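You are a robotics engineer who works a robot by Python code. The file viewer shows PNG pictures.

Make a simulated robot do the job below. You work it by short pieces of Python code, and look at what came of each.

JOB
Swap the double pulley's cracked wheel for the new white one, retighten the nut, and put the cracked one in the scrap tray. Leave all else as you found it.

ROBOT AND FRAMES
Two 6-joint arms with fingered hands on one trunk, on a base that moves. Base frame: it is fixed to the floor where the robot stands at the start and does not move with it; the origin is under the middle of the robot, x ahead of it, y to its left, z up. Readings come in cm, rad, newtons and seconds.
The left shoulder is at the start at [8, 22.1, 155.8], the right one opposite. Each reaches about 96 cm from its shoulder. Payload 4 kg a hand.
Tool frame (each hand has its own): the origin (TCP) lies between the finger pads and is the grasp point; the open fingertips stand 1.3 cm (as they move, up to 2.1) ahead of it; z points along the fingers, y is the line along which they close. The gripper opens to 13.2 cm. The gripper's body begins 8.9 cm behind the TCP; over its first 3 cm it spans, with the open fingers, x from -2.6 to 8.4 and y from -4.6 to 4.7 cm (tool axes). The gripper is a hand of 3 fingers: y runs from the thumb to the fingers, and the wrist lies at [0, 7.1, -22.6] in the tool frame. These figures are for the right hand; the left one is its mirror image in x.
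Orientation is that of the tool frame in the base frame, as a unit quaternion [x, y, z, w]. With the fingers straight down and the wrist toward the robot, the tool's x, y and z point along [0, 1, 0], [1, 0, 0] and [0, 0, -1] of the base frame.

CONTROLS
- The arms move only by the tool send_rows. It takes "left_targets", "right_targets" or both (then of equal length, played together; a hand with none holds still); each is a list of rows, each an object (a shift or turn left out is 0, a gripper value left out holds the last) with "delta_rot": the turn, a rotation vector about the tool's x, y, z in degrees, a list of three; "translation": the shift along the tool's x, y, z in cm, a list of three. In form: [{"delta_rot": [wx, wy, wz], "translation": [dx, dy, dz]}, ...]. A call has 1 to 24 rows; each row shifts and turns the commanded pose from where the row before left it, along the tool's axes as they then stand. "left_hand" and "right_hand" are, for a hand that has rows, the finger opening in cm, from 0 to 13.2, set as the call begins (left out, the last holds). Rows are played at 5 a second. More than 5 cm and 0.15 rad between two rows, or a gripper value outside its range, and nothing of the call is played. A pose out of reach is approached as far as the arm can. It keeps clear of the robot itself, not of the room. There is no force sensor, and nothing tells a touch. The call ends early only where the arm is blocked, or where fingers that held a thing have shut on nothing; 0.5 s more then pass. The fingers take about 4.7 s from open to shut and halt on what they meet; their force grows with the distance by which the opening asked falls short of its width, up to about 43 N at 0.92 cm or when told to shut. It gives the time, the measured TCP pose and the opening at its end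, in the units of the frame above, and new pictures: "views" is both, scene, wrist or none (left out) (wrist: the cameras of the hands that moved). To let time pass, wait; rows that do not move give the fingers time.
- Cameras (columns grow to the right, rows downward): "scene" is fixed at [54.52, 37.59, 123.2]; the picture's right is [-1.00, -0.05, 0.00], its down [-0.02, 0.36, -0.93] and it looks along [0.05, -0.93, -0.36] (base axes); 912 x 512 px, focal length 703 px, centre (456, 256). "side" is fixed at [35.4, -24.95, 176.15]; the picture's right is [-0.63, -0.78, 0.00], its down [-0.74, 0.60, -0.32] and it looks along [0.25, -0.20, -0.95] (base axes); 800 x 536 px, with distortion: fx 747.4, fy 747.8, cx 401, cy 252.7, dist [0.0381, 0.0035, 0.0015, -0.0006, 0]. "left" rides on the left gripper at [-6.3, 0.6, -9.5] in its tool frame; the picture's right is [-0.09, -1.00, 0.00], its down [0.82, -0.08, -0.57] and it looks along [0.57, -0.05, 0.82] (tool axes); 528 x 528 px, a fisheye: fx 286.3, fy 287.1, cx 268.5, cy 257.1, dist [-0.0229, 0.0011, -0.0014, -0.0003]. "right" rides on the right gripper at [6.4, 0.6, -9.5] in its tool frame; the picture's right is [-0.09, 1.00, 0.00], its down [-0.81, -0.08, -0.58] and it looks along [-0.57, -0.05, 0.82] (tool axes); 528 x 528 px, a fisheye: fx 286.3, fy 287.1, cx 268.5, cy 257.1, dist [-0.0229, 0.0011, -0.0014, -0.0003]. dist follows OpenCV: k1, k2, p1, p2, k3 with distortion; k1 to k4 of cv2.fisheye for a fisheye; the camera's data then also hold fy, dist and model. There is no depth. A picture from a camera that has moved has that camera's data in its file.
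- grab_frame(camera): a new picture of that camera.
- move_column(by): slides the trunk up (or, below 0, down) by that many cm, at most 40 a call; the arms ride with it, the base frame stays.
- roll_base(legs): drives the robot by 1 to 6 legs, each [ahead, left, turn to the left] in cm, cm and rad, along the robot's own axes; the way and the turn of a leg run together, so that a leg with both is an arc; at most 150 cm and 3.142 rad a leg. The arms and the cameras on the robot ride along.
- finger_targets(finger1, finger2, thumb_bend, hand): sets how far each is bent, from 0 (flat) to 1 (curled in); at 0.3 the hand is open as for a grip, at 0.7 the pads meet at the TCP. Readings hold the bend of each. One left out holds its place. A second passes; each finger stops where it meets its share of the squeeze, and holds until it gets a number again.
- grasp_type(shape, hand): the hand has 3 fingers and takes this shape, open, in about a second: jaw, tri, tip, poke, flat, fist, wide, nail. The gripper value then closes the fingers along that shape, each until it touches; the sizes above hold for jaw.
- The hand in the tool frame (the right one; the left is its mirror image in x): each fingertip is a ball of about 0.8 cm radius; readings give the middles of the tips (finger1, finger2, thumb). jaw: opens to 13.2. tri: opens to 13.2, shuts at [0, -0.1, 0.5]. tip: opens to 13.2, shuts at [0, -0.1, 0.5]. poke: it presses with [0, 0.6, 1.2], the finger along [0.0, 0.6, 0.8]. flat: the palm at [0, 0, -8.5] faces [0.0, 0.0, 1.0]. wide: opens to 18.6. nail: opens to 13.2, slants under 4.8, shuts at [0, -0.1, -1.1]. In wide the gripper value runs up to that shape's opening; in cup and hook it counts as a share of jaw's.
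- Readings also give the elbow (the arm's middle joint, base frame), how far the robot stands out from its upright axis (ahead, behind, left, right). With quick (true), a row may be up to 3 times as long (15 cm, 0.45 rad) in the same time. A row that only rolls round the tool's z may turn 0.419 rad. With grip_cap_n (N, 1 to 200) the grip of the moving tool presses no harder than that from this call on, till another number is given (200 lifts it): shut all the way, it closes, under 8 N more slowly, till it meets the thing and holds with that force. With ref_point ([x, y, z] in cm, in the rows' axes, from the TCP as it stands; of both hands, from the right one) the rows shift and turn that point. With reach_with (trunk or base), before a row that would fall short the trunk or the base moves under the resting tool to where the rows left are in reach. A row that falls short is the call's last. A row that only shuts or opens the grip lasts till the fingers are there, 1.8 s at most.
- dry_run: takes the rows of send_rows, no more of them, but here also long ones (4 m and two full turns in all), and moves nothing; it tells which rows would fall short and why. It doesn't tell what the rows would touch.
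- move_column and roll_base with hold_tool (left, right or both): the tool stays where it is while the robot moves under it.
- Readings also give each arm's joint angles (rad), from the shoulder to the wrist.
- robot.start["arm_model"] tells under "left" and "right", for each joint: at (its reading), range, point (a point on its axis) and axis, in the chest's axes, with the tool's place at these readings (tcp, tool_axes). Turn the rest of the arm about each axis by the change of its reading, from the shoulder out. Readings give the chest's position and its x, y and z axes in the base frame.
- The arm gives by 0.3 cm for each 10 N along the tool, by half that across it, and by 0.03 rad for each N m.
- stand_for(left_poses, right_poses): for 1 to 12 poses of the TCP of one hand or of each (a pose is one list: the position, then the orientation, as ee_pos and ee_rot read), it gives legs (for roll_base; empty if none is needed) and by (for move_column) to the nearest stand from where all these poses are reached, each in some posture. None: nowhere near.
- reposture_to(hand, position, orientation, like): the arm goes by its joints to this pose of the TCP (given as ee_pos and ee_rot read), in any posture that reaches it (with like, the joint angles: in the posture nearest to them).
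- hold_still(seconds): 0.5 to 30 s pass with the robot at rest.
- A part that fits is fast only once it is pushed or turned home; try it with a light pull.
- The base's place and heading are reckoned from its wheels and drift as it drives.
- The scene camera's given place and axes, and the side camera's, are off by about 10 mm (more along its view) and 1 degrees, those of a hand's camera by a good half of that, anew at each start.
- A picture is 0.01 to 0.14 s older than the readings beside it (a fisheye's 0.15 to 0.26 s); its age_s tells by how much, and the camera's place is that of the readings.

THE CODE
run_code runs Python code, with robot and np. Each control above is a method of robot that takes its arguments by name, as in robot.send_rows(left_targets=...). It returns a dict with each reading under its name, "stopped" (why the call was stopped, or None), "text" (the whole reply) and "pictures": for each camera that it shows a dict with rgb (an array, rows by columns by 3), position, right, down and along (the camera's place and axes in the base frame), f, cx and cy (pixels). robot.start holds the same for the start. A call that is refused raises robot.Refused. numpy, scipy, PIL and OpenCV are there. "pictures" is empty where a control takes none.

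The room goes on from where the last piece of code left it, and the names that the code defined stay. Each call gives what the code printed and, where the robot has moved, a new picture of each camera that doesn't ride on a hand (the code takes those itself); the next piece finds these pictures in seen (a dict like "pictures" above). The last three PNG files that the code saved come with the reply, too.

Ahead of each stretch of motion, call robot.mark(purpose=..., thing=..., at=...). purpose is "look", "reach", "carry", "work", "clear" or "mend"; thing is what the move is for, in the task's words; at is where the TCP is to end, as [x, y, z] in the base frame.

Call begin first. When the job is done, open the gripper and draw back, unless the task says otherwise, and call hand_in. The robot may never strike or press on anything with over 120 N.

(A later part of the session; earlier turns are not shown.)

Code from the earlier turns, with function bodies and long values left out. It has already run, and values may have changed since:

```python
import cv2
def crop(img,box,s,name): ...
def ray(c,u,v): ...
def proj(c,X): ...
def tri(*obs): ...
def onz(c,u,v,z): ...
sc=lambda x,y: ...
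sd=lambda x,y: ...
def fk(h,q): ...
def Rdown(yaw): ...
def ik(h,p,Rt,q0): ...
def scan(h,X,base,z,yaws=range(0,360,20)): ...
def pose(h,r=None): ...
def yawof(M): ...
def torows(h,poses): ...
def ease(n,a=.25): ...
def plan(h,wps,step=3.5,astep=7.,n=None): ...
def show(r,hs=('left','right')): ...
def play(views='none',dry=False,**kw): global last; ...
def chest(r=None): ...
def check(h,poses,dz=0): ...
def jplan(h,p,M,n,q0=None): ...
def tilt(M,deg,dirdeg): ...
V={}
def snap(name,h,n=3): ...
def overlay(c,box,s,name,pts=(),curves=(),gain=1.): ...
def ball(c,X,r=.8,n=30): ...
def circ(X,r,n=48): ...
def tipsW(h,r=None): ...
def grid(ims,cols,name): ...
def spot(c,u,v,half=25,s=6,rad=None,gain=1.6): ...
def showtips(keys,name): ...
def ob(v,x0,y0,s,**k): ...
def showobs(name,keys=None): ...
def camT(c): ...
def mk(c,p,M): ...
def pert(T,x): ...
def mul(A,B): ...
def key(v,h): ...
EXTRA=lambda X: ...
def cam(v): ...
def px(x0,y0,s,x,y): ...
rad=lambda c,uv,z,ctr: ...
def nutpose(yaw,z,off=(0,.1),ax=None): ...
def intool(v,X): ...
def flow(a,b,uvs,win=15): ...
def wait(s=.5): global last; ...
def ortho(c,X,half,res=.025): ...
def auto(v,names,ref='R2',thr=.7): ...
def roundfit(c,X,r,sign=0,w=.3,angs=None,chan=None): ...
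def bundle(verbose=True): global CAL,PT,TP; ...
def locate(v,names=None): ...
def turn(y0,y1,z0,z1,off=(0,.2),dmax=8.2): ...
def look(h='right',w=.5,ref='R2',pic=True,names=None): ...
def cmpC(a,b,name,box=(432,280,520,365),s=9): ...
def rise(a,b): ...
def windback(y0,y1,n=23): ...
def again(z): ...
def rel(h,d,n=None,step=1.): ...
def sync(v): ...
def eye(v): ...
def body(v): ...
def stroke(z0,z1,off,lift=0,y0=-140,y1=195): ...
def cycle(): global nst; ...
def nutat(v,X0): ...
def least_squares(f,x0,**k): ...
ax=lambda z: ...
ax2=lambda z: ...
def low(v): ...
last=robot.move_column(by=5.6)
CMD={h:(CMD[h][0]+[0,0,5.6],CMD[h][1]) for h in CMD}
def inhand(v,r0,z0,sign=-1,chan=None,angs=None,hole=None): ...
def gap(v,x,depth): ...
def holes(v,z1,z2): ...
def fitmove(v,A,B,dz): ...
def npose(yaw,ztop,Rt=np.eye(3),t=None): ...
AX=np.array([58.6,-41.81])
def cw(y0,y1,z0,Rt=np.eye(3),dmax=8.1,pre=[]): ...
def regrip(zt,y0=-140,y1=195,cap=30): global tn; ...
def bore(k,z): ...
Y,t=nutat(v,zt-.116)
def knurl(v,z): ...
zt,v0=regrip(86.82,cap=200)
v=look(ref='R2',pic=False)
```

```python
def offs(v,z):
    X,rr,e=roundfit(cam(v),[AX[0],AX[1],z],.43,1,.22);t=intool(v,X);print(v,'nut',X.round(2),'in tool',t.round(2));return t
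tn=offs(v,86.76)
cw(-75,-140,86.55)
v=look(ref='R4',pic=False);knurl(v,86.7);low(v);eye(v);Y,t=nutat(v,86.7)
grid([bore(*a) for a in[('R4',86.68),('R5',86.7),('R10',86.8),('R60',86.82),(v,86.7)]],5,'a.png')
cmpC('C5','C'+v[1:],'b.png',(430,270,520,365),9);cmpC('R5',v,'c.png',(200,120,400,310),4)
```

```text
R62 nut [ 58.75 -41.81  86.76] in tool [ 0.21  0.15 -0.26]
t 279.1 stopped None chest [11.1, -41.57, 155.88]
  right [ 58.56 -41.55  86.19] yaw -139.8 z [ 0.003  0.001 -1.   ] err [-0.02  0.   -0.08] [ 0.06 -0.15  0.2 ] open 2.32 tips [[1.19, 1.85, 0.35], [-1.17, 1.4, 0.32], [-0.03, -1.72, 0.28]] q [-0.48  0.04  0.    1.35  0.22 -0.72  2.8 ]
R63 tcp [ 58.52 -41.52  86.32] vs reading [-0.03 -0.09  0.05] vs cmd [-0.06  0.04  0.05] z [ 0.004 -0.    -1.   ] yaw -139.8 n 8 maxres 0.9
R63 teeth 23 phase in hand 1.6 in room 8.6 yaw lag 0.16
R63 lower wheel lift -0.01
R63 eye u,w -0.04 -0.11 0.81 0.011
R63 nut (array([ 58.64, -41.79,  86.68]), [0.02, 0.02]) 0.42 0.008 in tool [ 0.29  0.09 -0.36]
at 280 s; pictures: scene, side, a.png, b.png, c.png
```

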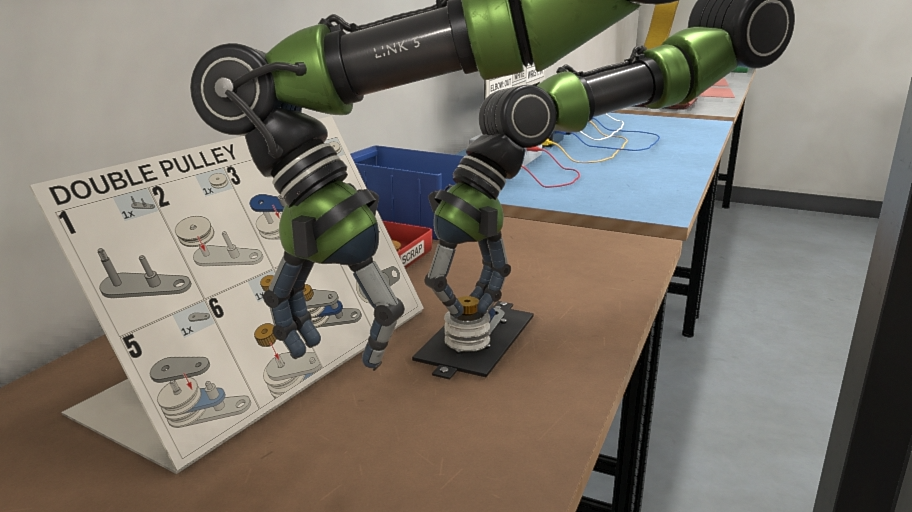

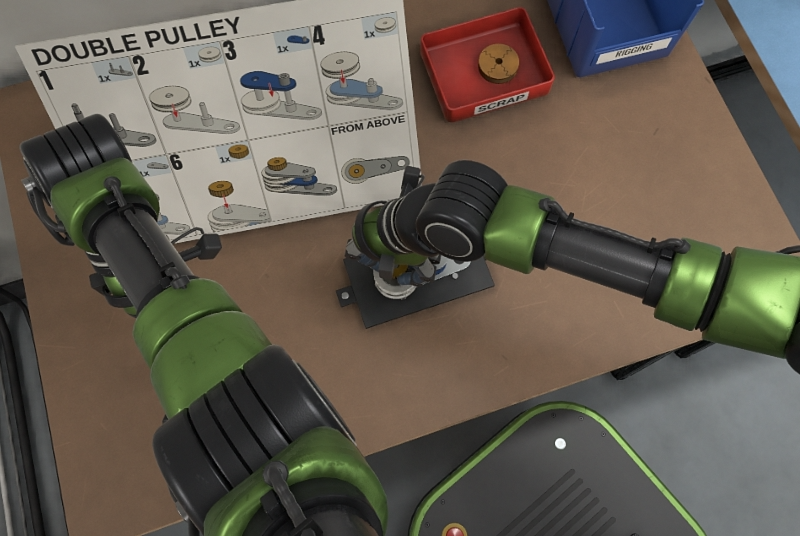

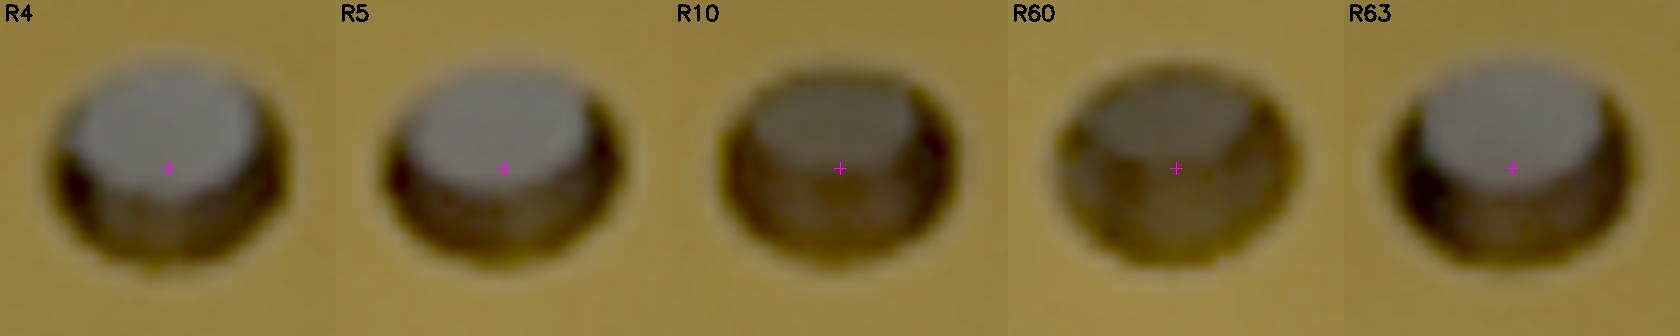

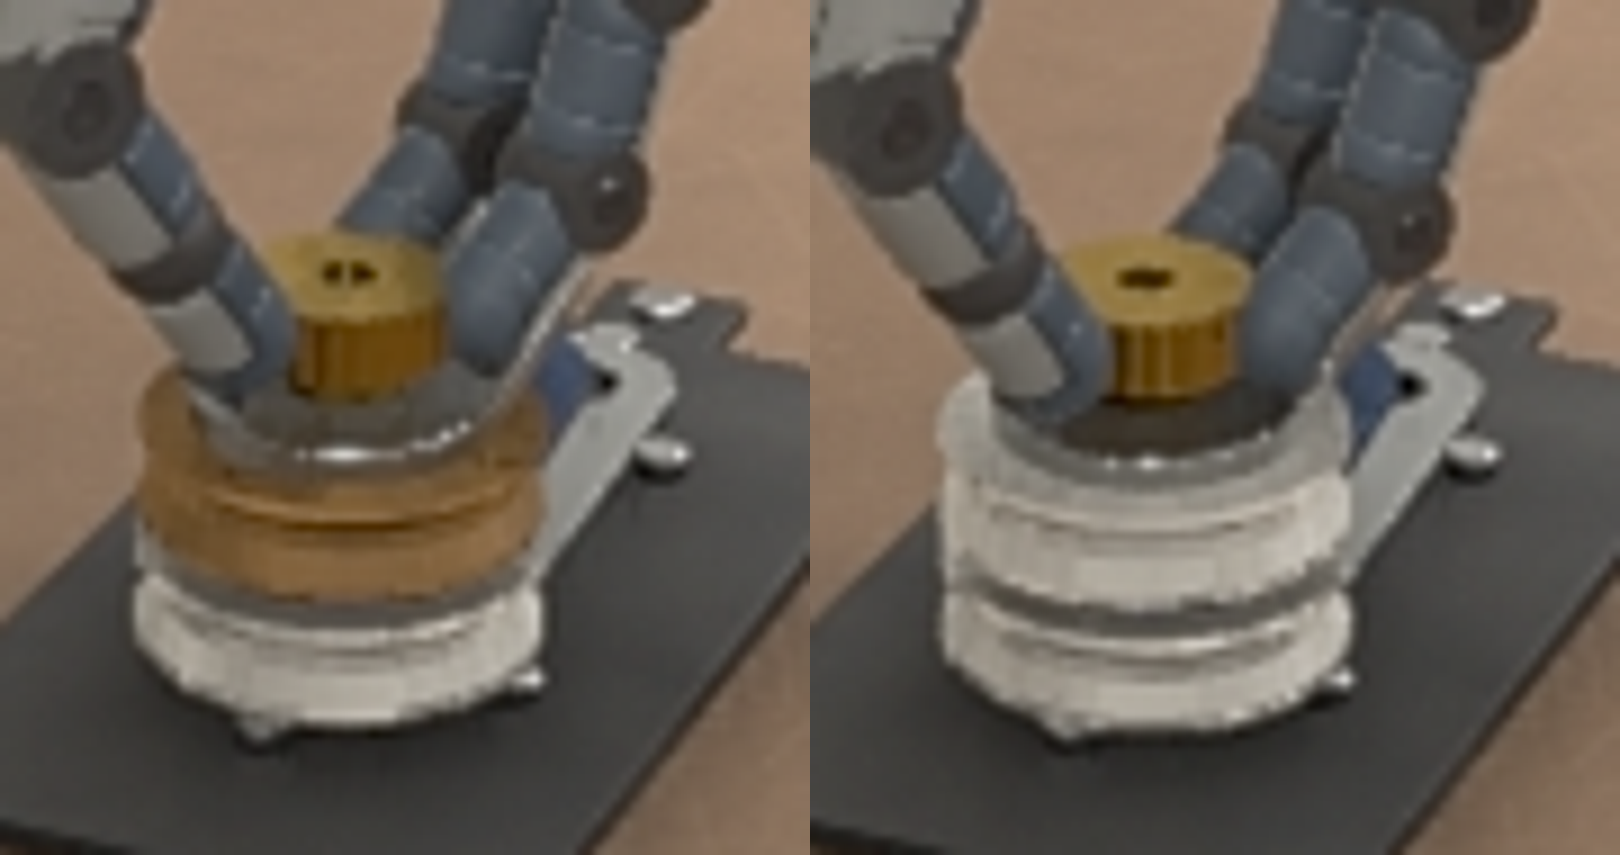

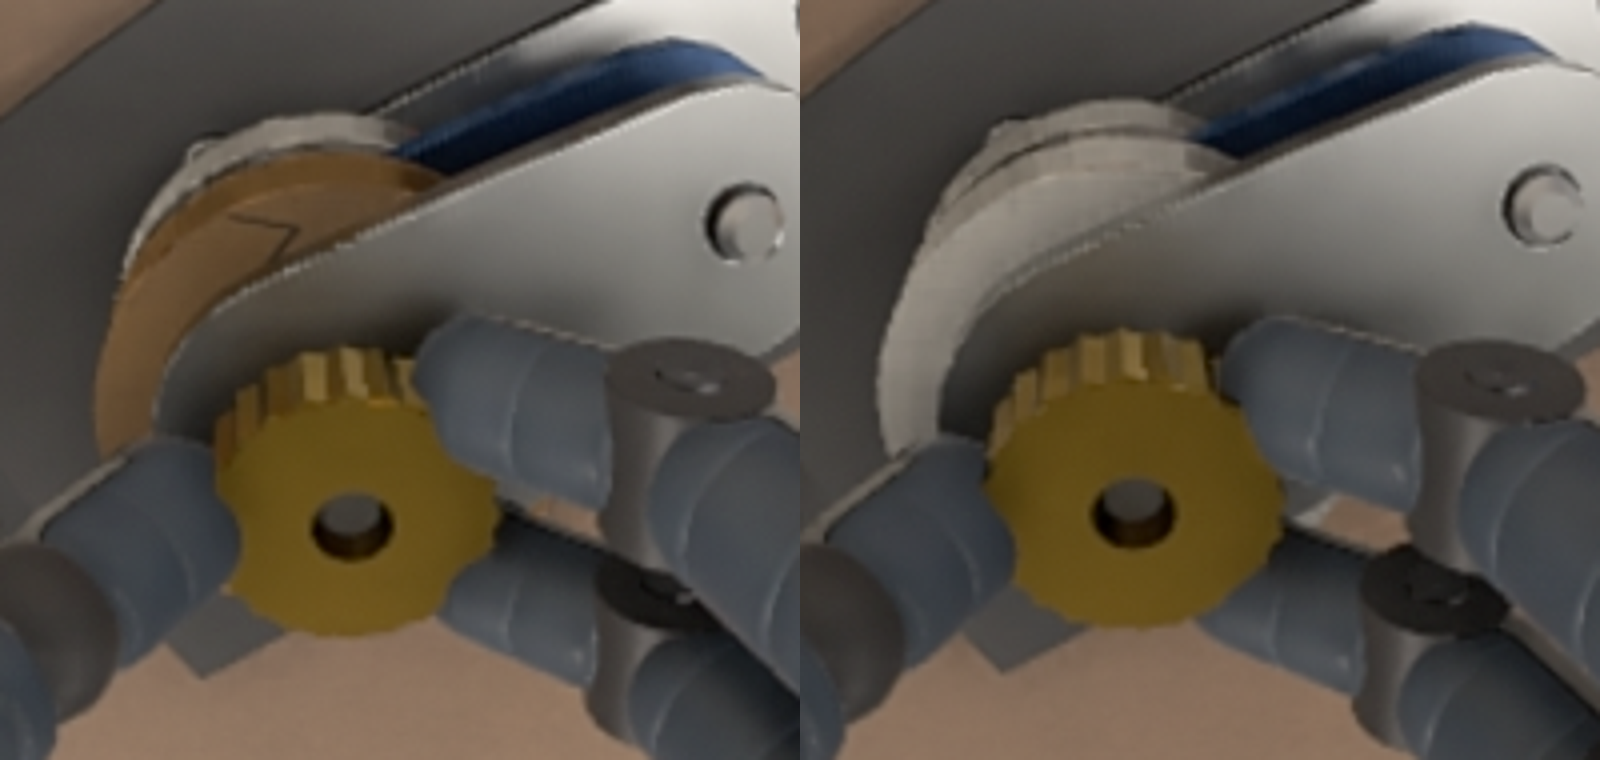

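```python
play(right=[CMD['right']],right_hand=4.4)
Y1=80;AX=np.array([58.61,-41.79])
p0=nutpose(Y1,86.6,(0.0,.2))[0]
r=play(right=[(p0,Rdown(-137))]+[(p0,Rdown(-137+(Y1+137)*k)) for k in ease(15,.15)]);assert not r['stopped']
v=look(pic=False);sync(v);t=offs(v,86.7);knurl(v,86.7)
d=np.array([t[0]-.01,t[1]-.2,t[2]+.06])
if abs(d).max()>.1: play(right=plan('right',[(CMD['right'][0]+CMD['right'][1]@d,Rdown(Y1))],n=1));t=t-d
play(right=[CMD['right']],right_hand=0,grip_cap_n=200)
v=look(pic=False);tn=offs(v,86.72);ph0=knurl(v,86.72);seq=[v];y=Y1
for st in(40,20,20,20,20):
    cw(y,y-st,86.54,dmax=6);y-=st
    v=look(pic=False);seq.append(v);offs(v,86.68);ph=knurl(v,86.68);b=low(v)
    if abs((ph-ph0+7.5)%15-7.5)>3.5 or b>.15: break
print('yaw',y)
grid([overlay(V[k],(225,185,345,295),4,None,gain=1.4) for k in seq],3,'a.png')
```

```text
t 280.9 stopped None chest [11.05, -41.55, 155.88]
  right [ 58.54 -41.52  86.21] yaw -139.9 z [ 0.003  0.001 -1.   ] err [-0.04  0.03 -0.06] [ 0.06 -0.15  0.1 ] open 4.51 tips [[1.23, 3.22, 0.45], [-1.18, 2.94, 0.51], [0.01, -3.1, 0.37]] q [-0.48  0.05  0.    1.35  0.22 -0.72  2.81]
t 284.9 stopped None chest [11.03, -41.59, 155.87]
  right [ 58.6  -41.94  86.54] yaw 80.0 z [ 0.004  0.004 -1.   ] err [ 0.02  0.05 -0.06] [ 0.21 -0.25  0.02] open 4.43 tips [[1.19, 2.93, 0.48], [-1.18, 2.94, 0.51], [0.01, -3.1, 0.37]] q [-0.62  0.41  0.    0.87 -0.48 -1.78 -0.76]
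R64 tcp [ 58.61 -41.8   86.64] vs reading [0.09 0.07 0.08] vs cmd [0.04 0.19 0.04] z [ 0.004  0.004 -1.   ] yaw 79.9 n 6 maxres 0.7
R64 nut [ 58.7  -41.78  86.7 ] in tool [-0.08  0.04 -0.06]
R64 teeth 24 phase in hand -3.5 in room 8.4 yaw lag 0.00
t 286.1 stopped None chest [11.02, -41.6, 155.87]
  right [ 58.62 -41.96  86.72] yaw 80.0 z [ 0.002  0.004 -1.   ] err [-0.05  0.01  0.08] [ 0.22 -0.13  0.02] open 4.43 tips [[1.19, 2.93, 0.48], [-1.18, 2.94, 0.51], [0.01, -3.1, 0.37]] q [-0.61  0.4   0.    0.88 -0.48 -1.78 -0.76]
t 287.9 stopped None chest [11.04, -41.58, 155.86]
  right [ 58.54 -42.16  86.61] yaw 79.9 z [ 0.003  0.006 -1.   ] err [-0.13 -0.19 -0.03] [ 0.33 -0.14 -0.1 ] open 2.31 tips [[1.17, 1.75, 0.5], [-1.21, 1.74, 0.35], [0.05, -1.55, 0.1]] q [-0.61  0.4   0.    0.88 -0.48 -1.78 -0.77]
R65 tcp [ 58.66 -42.    86.59] vs reading [ 0.12  0.11 -0.01] vs cmd [-0.01 -0.03 -0.05] z [ 0.005  0.006 -1.   ] yaw 80.0 n 7 maxres 1.2
R65 nut [ 58.7  -41.68  86.72] in tool [ 0.01  0.32 -0.12]
R65 teeth 24 phase in hand 1.0 in room 3.9 yaw lag -0.05
t 290.6 stopped None chest [11.01, -41.57, 155.87]
  right [ 58.48 -41.96  86.54] yaw 40.1 z [ 0.003  0.005 -1.   ] err [0.11 0.05 0.14] [ 0.31 -0.15  0.1 ] open 2.35 tips [[1.19, 1.79, 0.4], [-1.21, 1.74, 0.35], [0.05, -1.55, 0.1]] q [-0.53  0.5   0.    0.72 -0.12 -1.9  -0.17]
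R66 tcp [ 58.45 -42.07  86.49] vs reading [ 0.01 -0.1   0.05] vs cmd [ 0.08 -0.06  0.09] z [ 0.005  0.006 -1.   ] yaw 40.0 n 7 maxres 0.6
R66 nut [ 58.66 -41.86  86.68] in tool [ 0.03  0.29 -0.19]
R66 teeth 14 phase in hand -0.2 in room 10.2 yaw lag -0.03
R66 lower wheel lift 0.01
t 292.4 stopped None chest [11.04, -41.61, 155.87]
  right [ 58.38 -42.03  86.47] yaw 20.1 z [ 0.003 -0.002 -1.   ] err [ 0.07 -0.12  0.06] [-0.13 -0.19  0.11] open 2.31 tips [[1.19, 1.79, 0.4], [-1.21, 1.74, 0.35], [0.05, -1.55, 0.1]] q [-0.49  0.5   0.    0.71  0.09 -1.9   0.13]
R67 tcp [ 58.35 -42.02  86.51] vs reading [-0.03 -0.03  0.05] vs cmd [ 0.05 -0.11  0.1 ] z [ 0.011  0.002 -1.   ] yaw 20.1 n 5 maxres 1.4
R67 nut [ 58.62 -41.93  86.68] in tool [-0.01  0.28 -0.17]
R67 teeth 23 phase in hand 1.7 in room 3.3 yaw lag 0.06
R67 lower wheel lift 0.01
t 294.2 stopped None chest [11.04, -41.61, 155.87]
  right [ 58.28 -41.92  86.35] yaw 0.2 z [ 0.003  0.003 -1.   ] err [-0.01 -0.12 -0.06] [ 0.16 -0.16  0.16] open 2.31 tips [[1.19, 1.79, 0.4], [-1.21, 1.74, 0.35], [0.05, -1.55, 0.1]] q [-0.44  0.47  0.    0.76  0.29 -1.87  0.43]
R68 tcp [ 58.35 -41.96  86.51] vs reading [ 0.   -0.05  0.14] vs cmd [ 0.07 -0.16  0.1 ] z [ 0.004  0.006 -1.   ] yaw 0.4 n 5 maxres 1.1
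R68 nut [ 58.62 -41.93  86.68] in tool [ 0.03  0.27 -0.17]
R68 teeth 24 phase in hand 0.8 in room 14.6 yaw lag 0.44
R68 lower wheel lift 0.01
t 295.9 stopped None chest [11.06, -41.64, 155.87]
  right [ 58.13 -41.67  86.55] yaw -19.1 z [ 0.005 -0.007 -1.   ] err [-0.17  0.02  0.14] [-0.38 -0.26  0.88] open 2.34 tips [[1.19, 1.79, 0.4], [-1.21, 1.74, 0.35], [0.05, -1.55, 0.1]] q [-0.41  0.41  0.    0.86  0.45 -1.79  0.72]
R69 tcp [ 58.34 -41.81  86.48] vs reading [ 0.12 -0.12 -0.02] vs cmd [ 0.04 -0.12  0.08] z [ 0.008 -0.005 -1.   ] yaw -19.1 n 6 maxres 0.9
R69 nut [ 58.61 -41.89  86.68] in tool [ 0.01  0.28 -0.19]
R69 teeth 24 phase in hand 0.1 in room 10.8 yaw lag 0.86
R69 lower wheel lift 0.01
t 297.9 stopped None chest [11.17, -41.45, 155.82]
  right [ 58.41 -41.45  86.53] yaw -39.6 z [ 0.  0. -1.] err [0.06 0.14 0.12] [0.   0.   0.41] open 2.26 tips [[1.21, 1.49, 0.39], [-1.16, 1.93, 0.39], [-0.01, -1.76, 0.27]] q [-0.38  0.35  0.    0.96  0.6  -1.67  1.01]
R70 tcp [ 58.44 -41.61  86.55] vs reading [-0.02 -0.15  0.08] vs cmd [ 0.09 -0.02  0.14] z [ 0.003  0.002 -1.   ] yaw -40.0 n 5 maxres 1.0
R70 nut [ 58.48 -41.88  86.68] in tool [-0.18  0.19 -0.13]
R70 teeth 24 phase in hand 4.7 in room 0.3 yaw lag 0.04
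R70 lower wheel lift -0.01
yaw -40
at 298 s; pictures: scene, side, a.png
```

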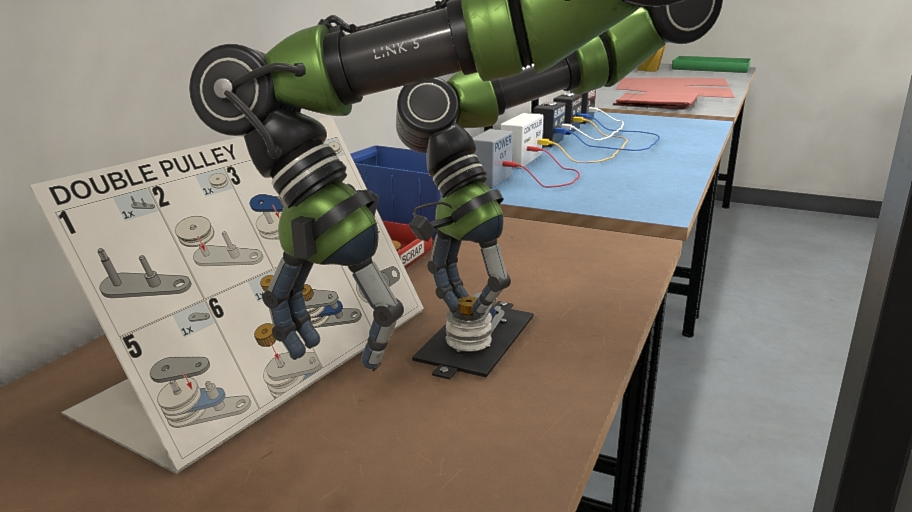

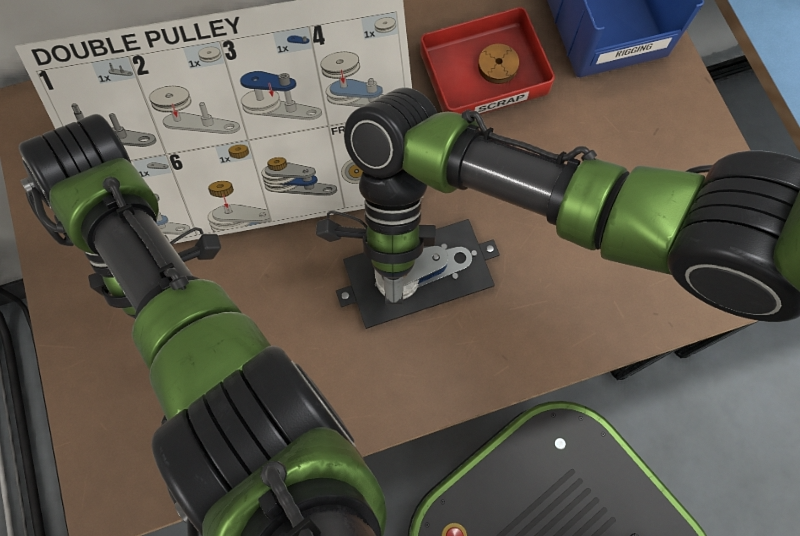

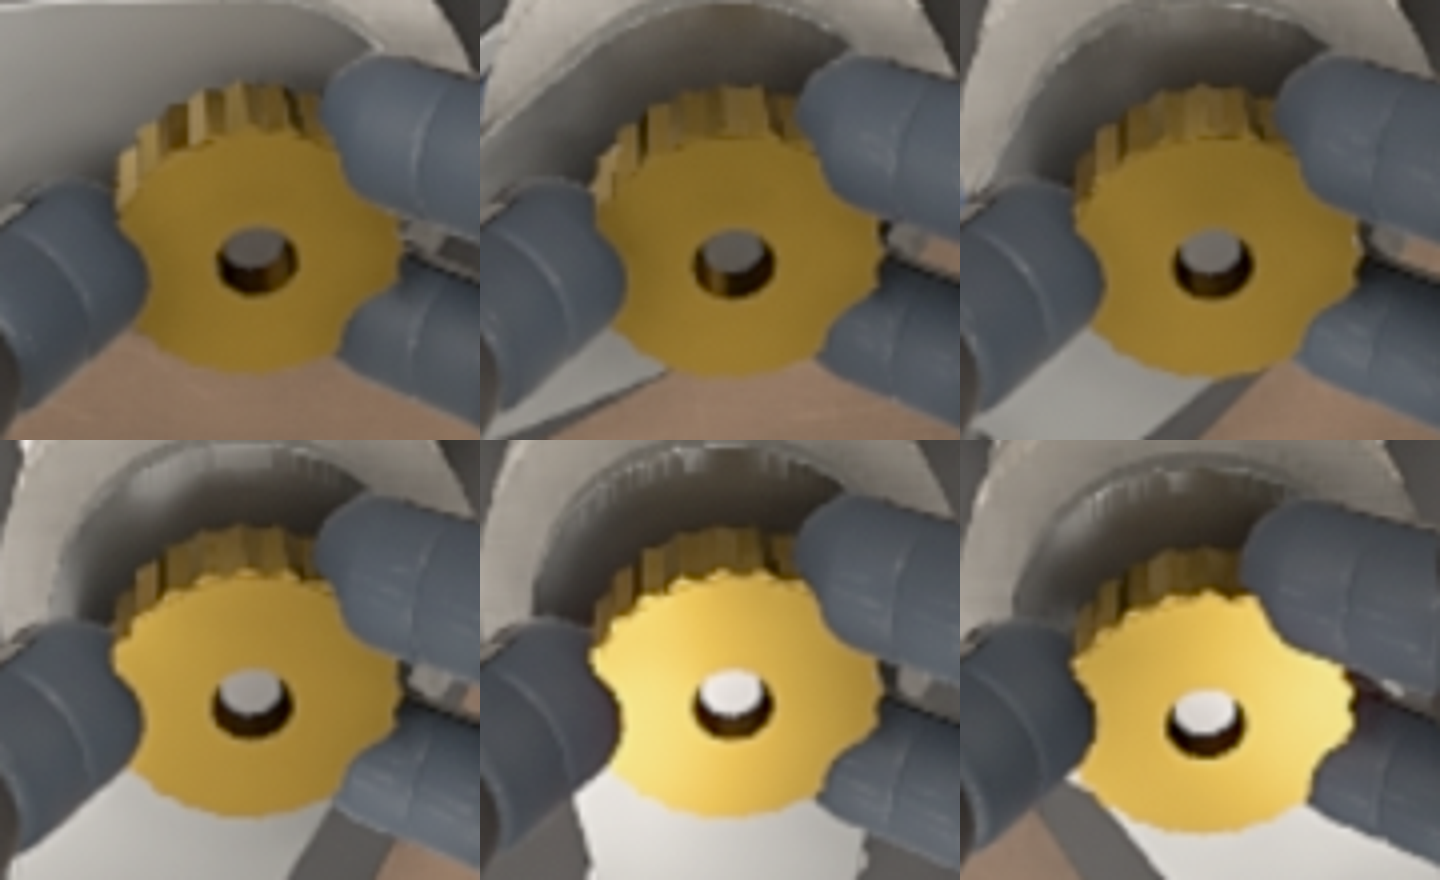

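```python
v=look(w=0,pic=False)
offs(v,86.68);knurl(v,86.68);low(v)
crop(V[v]['rgb'],(90,40,440,340),3,'a.png')
cmpC('C1','C'+v[1:],'b.png')
print(last['text'][:1500])
```

```text
R71 tcp [ 58.44 -41.61  86.54] vs reading [-0.02 -0.15  0.07] vs cmd [ 0.09 -0.02  0.13] z [ 0.003  0.001 -1.   ] yaw -39.9 n 5 maxres 1.3
R71 nut [ 58.48 -41.87  86.68] in tool [-0.17  0.2  -0.14]
R71 teeth 24 phase in hand 4.9 in room 0.2 yaw lag 0.08
R71 lower wheel lift -0.01
clock: 298.4
left_ee_pos: [69.65, -18.07, 92.7]
left_ee_rot: [0.823, 0.568, -0.001, 0.001]
left_opening: 5.5
left_shape: jaw
left_bend: [0.53, 0.53, 0.53]
left_fingertips: [[-1.21, 3.64, 0.59], [1.19, 3.61, 0.51], [-0.01, -3.64, 0.38]]
left_joint angles: [-0.012, 0.621, 0.0, 0.703, -0.239, -1.977, -0.367]
left_elbow: [43.73, -19.93, 127.44]
right_ee_pos: [58.41, -41.45, 86.53]
right_ee_rot: [0.906, 0.424, -0.001, 0.001]
right_opening: 2.26
right_shape: jaw
right_bend: [0.67, 0.64, 0.63]
right_fingertips: [[1.21, 1.49, 0.39], [-1.16, 1.93, 0.39], [-0.01, -1.76, 0.27]]
right_joint angles: [-0.379, 0.347, 0.0, 0.956, 0.6, -1.667, 1.016]
right_elbow: [33.68, -57.75, 121.78]
trunk travel left (down, up): [-81.1, 2.9]
robot x, y, heading: [10.37, -41.71, -0.003]
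stands out: [71.2, 29.0, 29.5, 31.2]
chest position: [11.17, -41.46, 155.82]
chest axes: [[1.0, -0.0039, -0.0035], [0.0039, 1.0, -0.0009], [0.0035, 0.0009, 1.0]]
at 298 s; pictures: a.png, b.png
```

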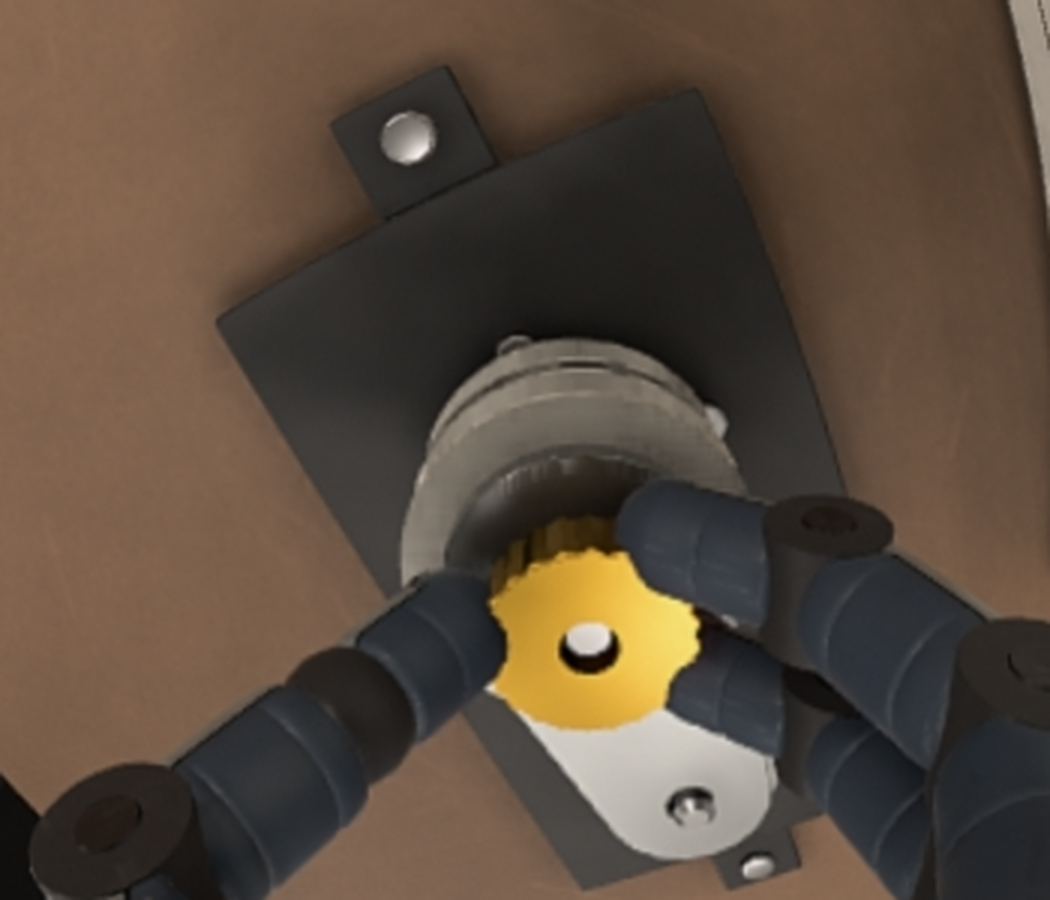

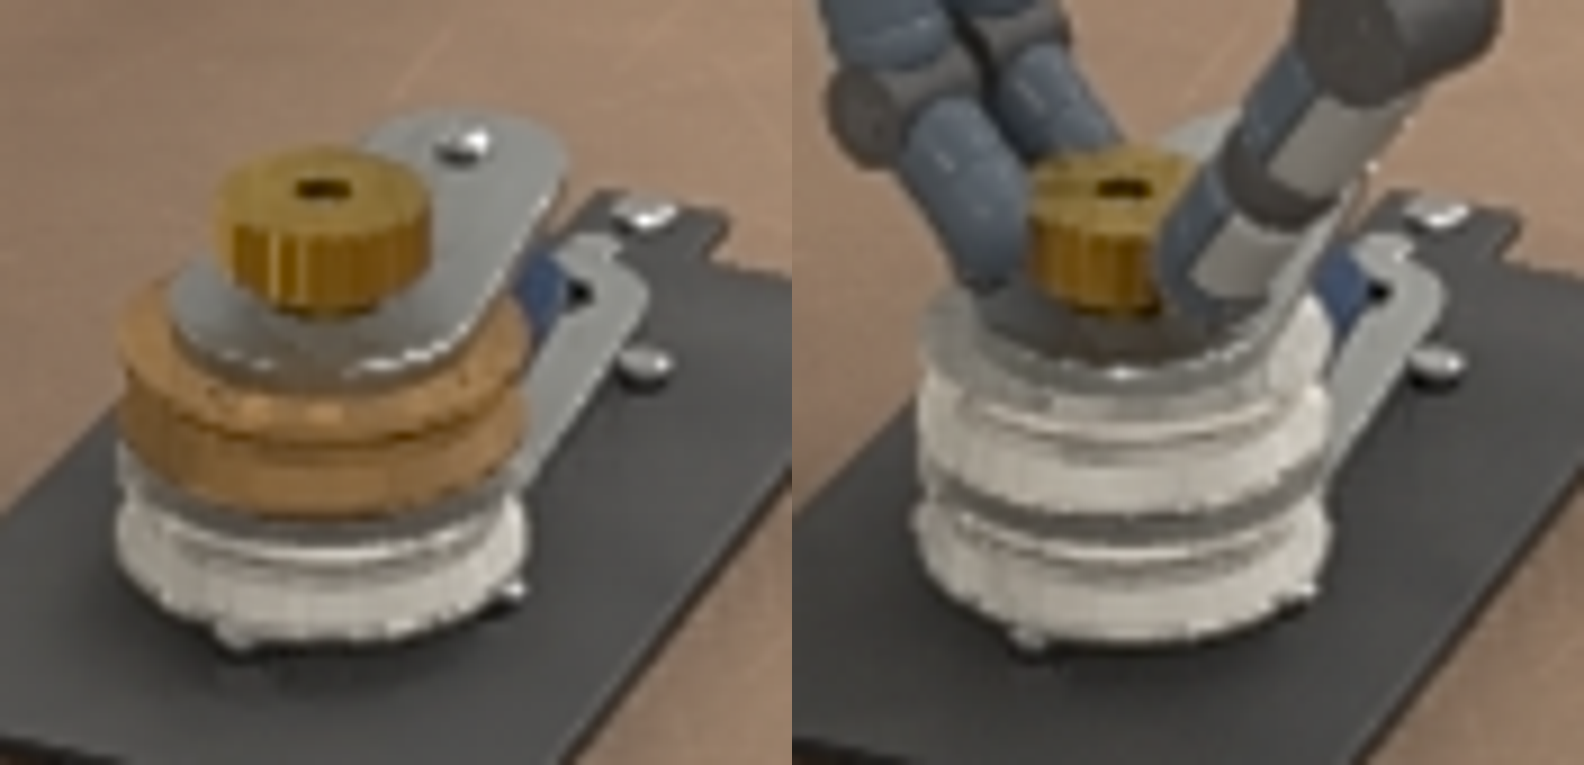

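```python
robot.mark(purpose='work',thing='nut',at=[58.4,-41.6,86.4])
cw(-40,-51,86.533,dmax=4);y=-51
v=look(pic=False);offs(v,86.68);knurl(v,86.68);low(v)
print(last['right_fingertips'],last['right_opening'])
crop(V[v]['rgb'],(90,40,440,340),3,'a.png')
cmpC('C1','C'+v[1:],'b.png')
```

```text
t 299.6 stopped None chest [11.17, -41.48, 155.82]
  right [ 58.51 -41.49  86.6 ] yaw -50.0 z [ 0.005  0.004 -1.   ] err [0.11 0.05 0.2 ] [ 0.22 -0.29  0.99] open 2.22 tips [[1.21, 1.18, 0.37], [-1.16, 1.93, 0.39], [-0.01, -1.76, 0.27]] q [-0.37  0.3   0.    1.02  0.65 -1.58  1.16]
R72 tcp [ 58.56 -41.58  86.62] vs reading [ 0.04 -0.05  0.05] vs cmd [ 0.17 -0.03  0.21] z [ 0.008  0.004 -1.   ] yaw -50.3 n 5 maxres 1.1
R72 nut [ 58.67 -41.74  86.68] in tool [-0.02  0.19 -0.06]
R72 teeth 14 phase in hand -2.6 in room 12.3 yaw lag 0.71
R72 lower wheel lift 0.09
[[1.21, 1.18, 0.37], [-1.16, 1.93, 0.39], [-0.01, -1.76, 0.27]] 2.22
at 300 s; pictures: scene, side, a.png, b.png
```

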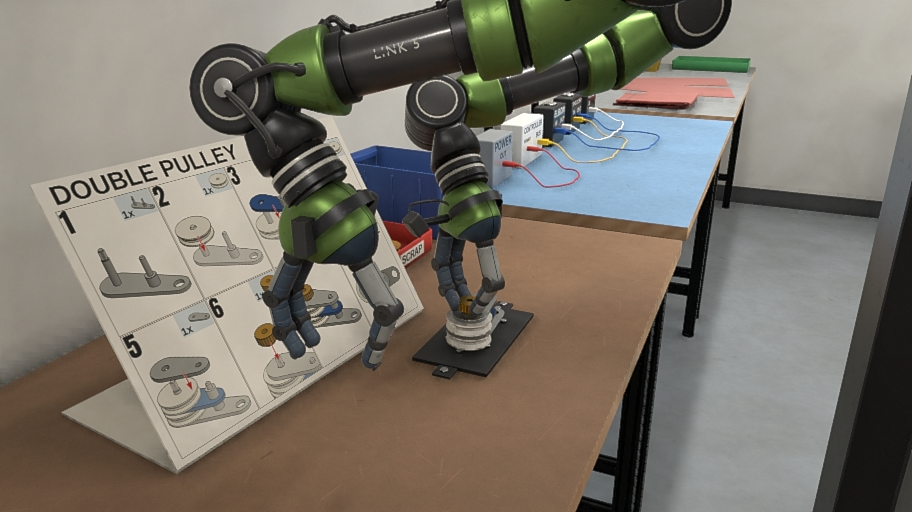

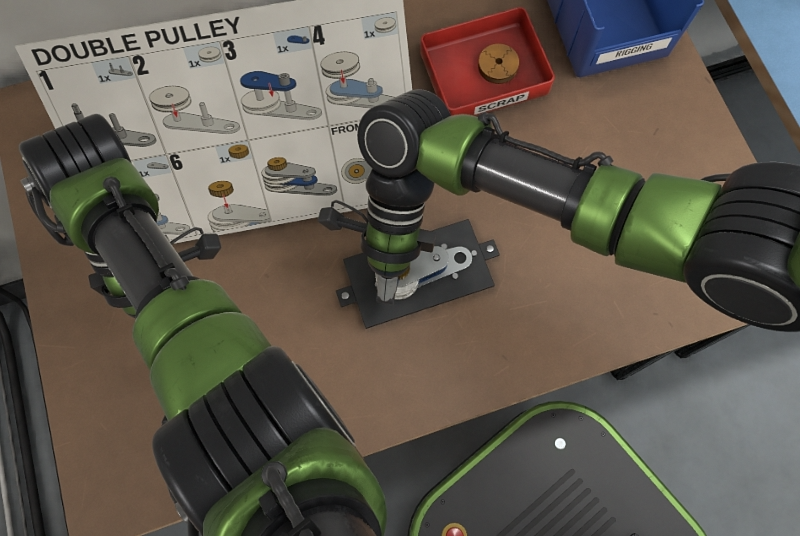

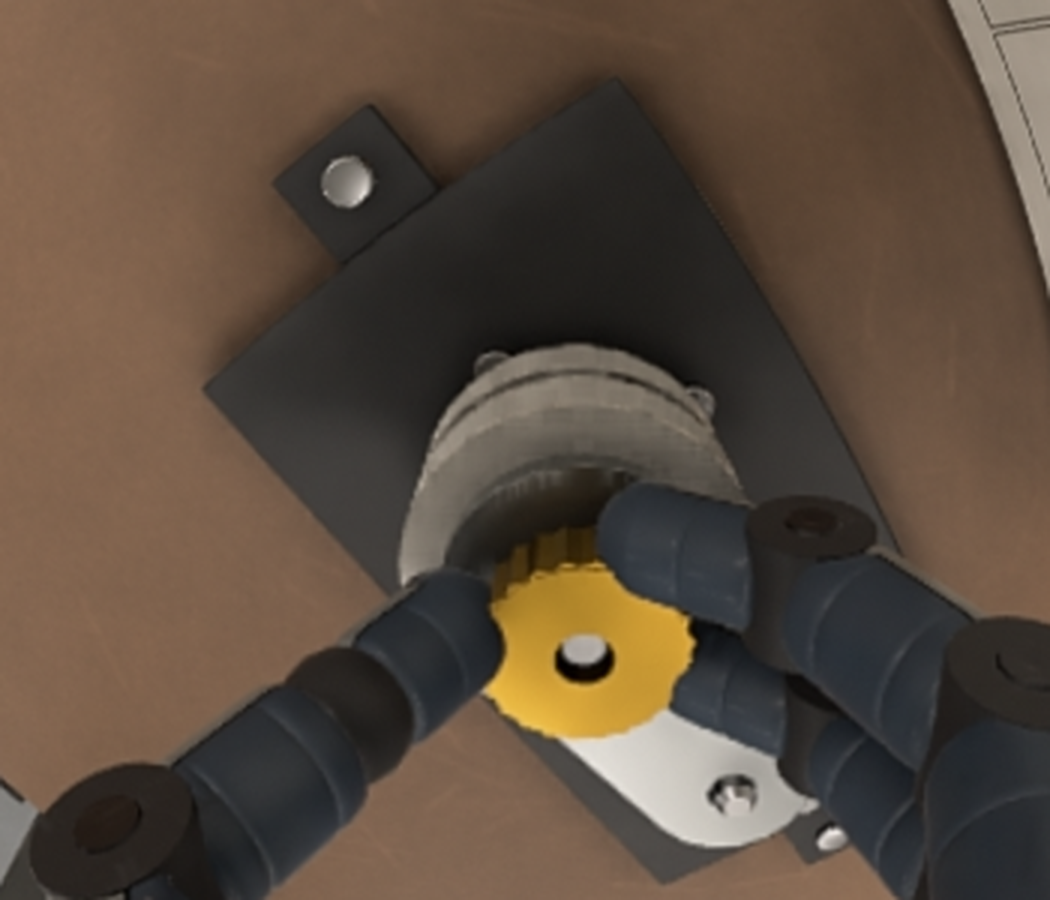

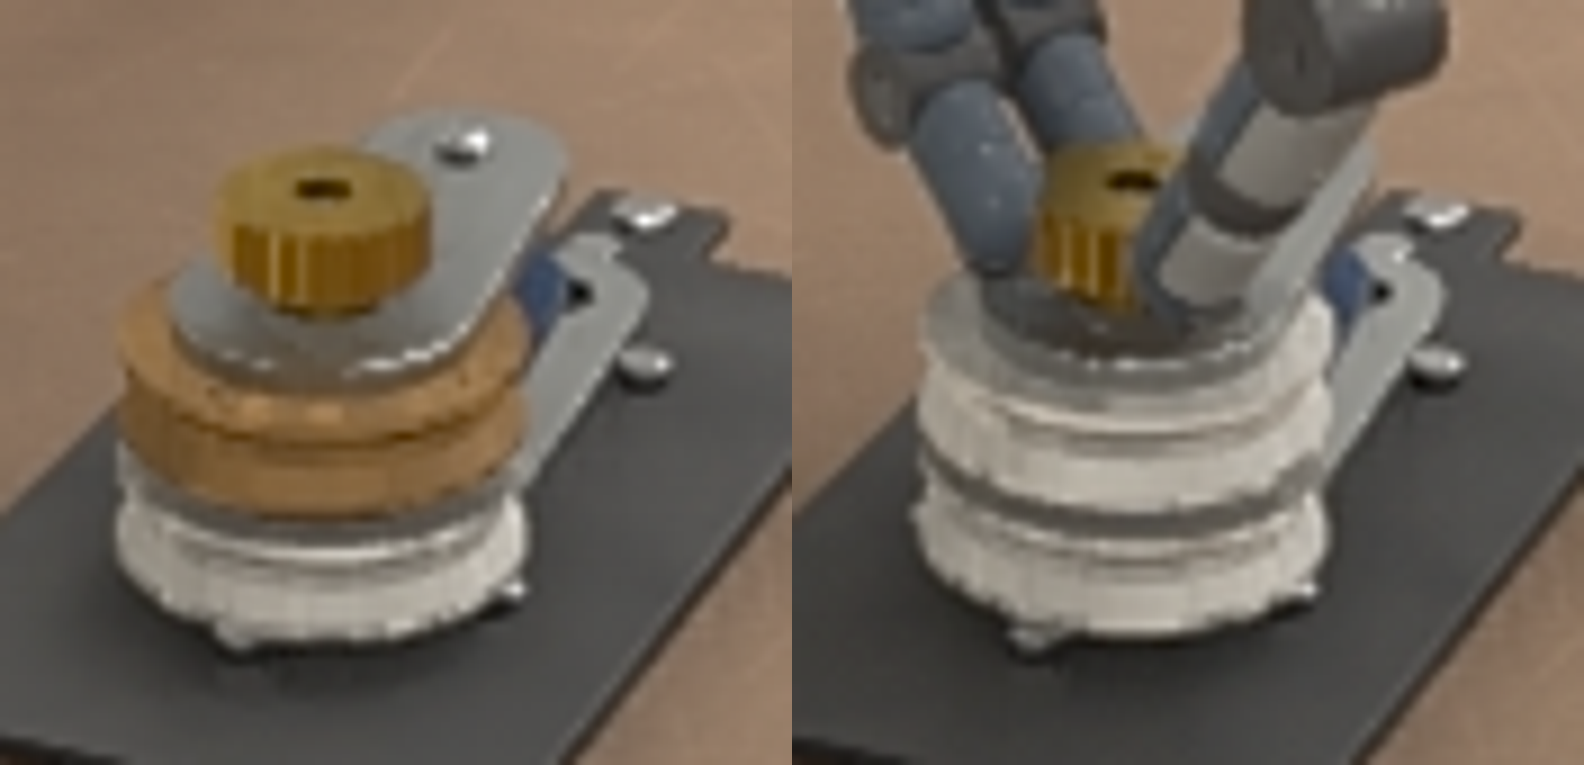

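```python
p0=CMD['right'][0]
for wps in ([(p0+[0,0,3],Rdown(-51)),(p0+[-.5,-3,9],Rdown(-75)),((56,-54,99),Rdown(-100))],
            [(p0+[0,0,3],Rdown(-51)),((57,-50,99),Rdown(-95))],
            [(p0+[0,0,3],Rdown(-51)),((58.4,-42,99),Rdown(-51))]):
    pr=plan('right',wps,step=[1.5]+[3]*(len(wps)-1))
    check('right',pr);play(right=pr,dry=True)
```

```text
right n 11 max err 0.000 elbow min 1.03 j5 max 1.66 j6 1.17 1.89 end [-0.07 -0.05  0.    1.83  0.68 -1.58  1.89]
[11] every row is in reach
right fingertips at the last pose, as now bent (base frame): [[56.9, -55.5, 98.7], [54.5, -55.8, 98.6], [56.3, -52.4, 98.8]]
right n 11 max err 0.000 elbow min 1.03 j5 max 1.65 j6 1.17 1.89 end [-0.17  0.    0.    1.77  0.67 -1.57  1.89]
[11] every row is in reach
right fingertips at the last pose, as now bent (base frame): [[58.0, -51.4, 98.7], [55.6, -51.9, 98.6], [57.1, -48.4, 98.8]]
right n 7 max err 0.000 elbow min 1.03 j5 max 1.90 j6 1.17 1.41 end [-0.35  0.24  0.    1.48  0.7  -1.9   1.41]
[7] every row is in reach
right fingertips at the last pose, as now bent (base frame): [[60.0, -42.3, 98.7], [58.6, -44.3, 98.6], [57.2, -40.8, 98.8]]
at 300 s; pictures: scene, side
```

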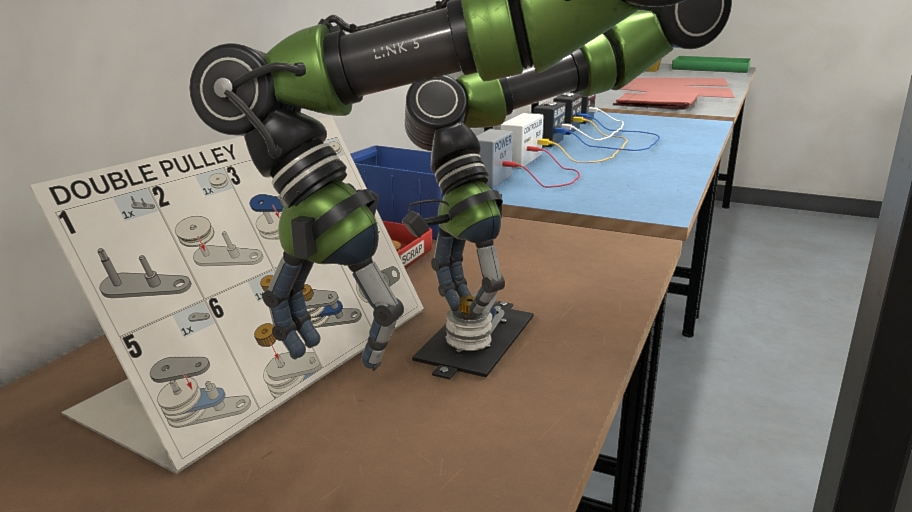

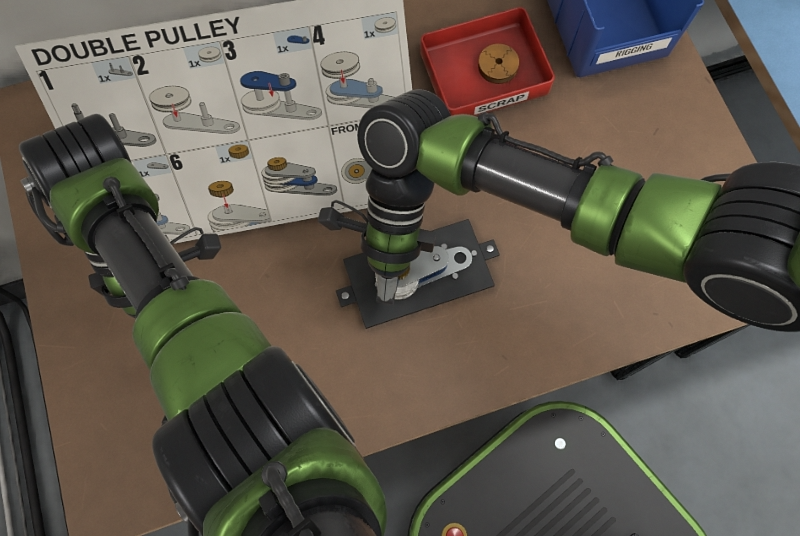

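```python
robot.mark(purpose='clear',thing='nut',at=[54,-57,99])
play(right=[CMD['right']],right_hand=4.8)
v=look(w=0,pic=False);offs(v,86.68);knurl(v,86.68);low(v)
crop(V[v]['rgb'],(90,40,440,340),3,'a.png')
cmpC('C1','C'+v[1:],'b.png')
```

```text
t 301.4 stopped None chest [11.08, -41.44, 155.82]
  right [ 58.26 -41.54  86.52] yaw -50.6 z [-0.001  0.002 -1.   ] err [-0.14  0.    0.12] [0.11 0.04 0.41] open 4.89 tips [[1.18, 3.22, 0.53], [-1.18, 3.17, 0.49], [-0.01, -3.36, 0.4]] q [-0.36  0.3   0.    1.03  0.66 -1.58  1.16]
R73 tcp [ 58.26 -41.78  86.47] vs reading [-0.04 -0.19  0.01] vs cmd [-0.14 -0.24  0.07] z [ 0.002  0.004 -1.   ] yaw -50.7 n 5 maxres 0.5
R73 nut [ 58.52 -41.85  86.68] in tool [ 0.16  0.22 -0.21]
R73 teeth 25 phase in hand -6.3 in room 0.6 yaw lag 0.31
R73 lower wheel lift -0.01
at 301 s; pictures: scene, side, a.png, b.png
```

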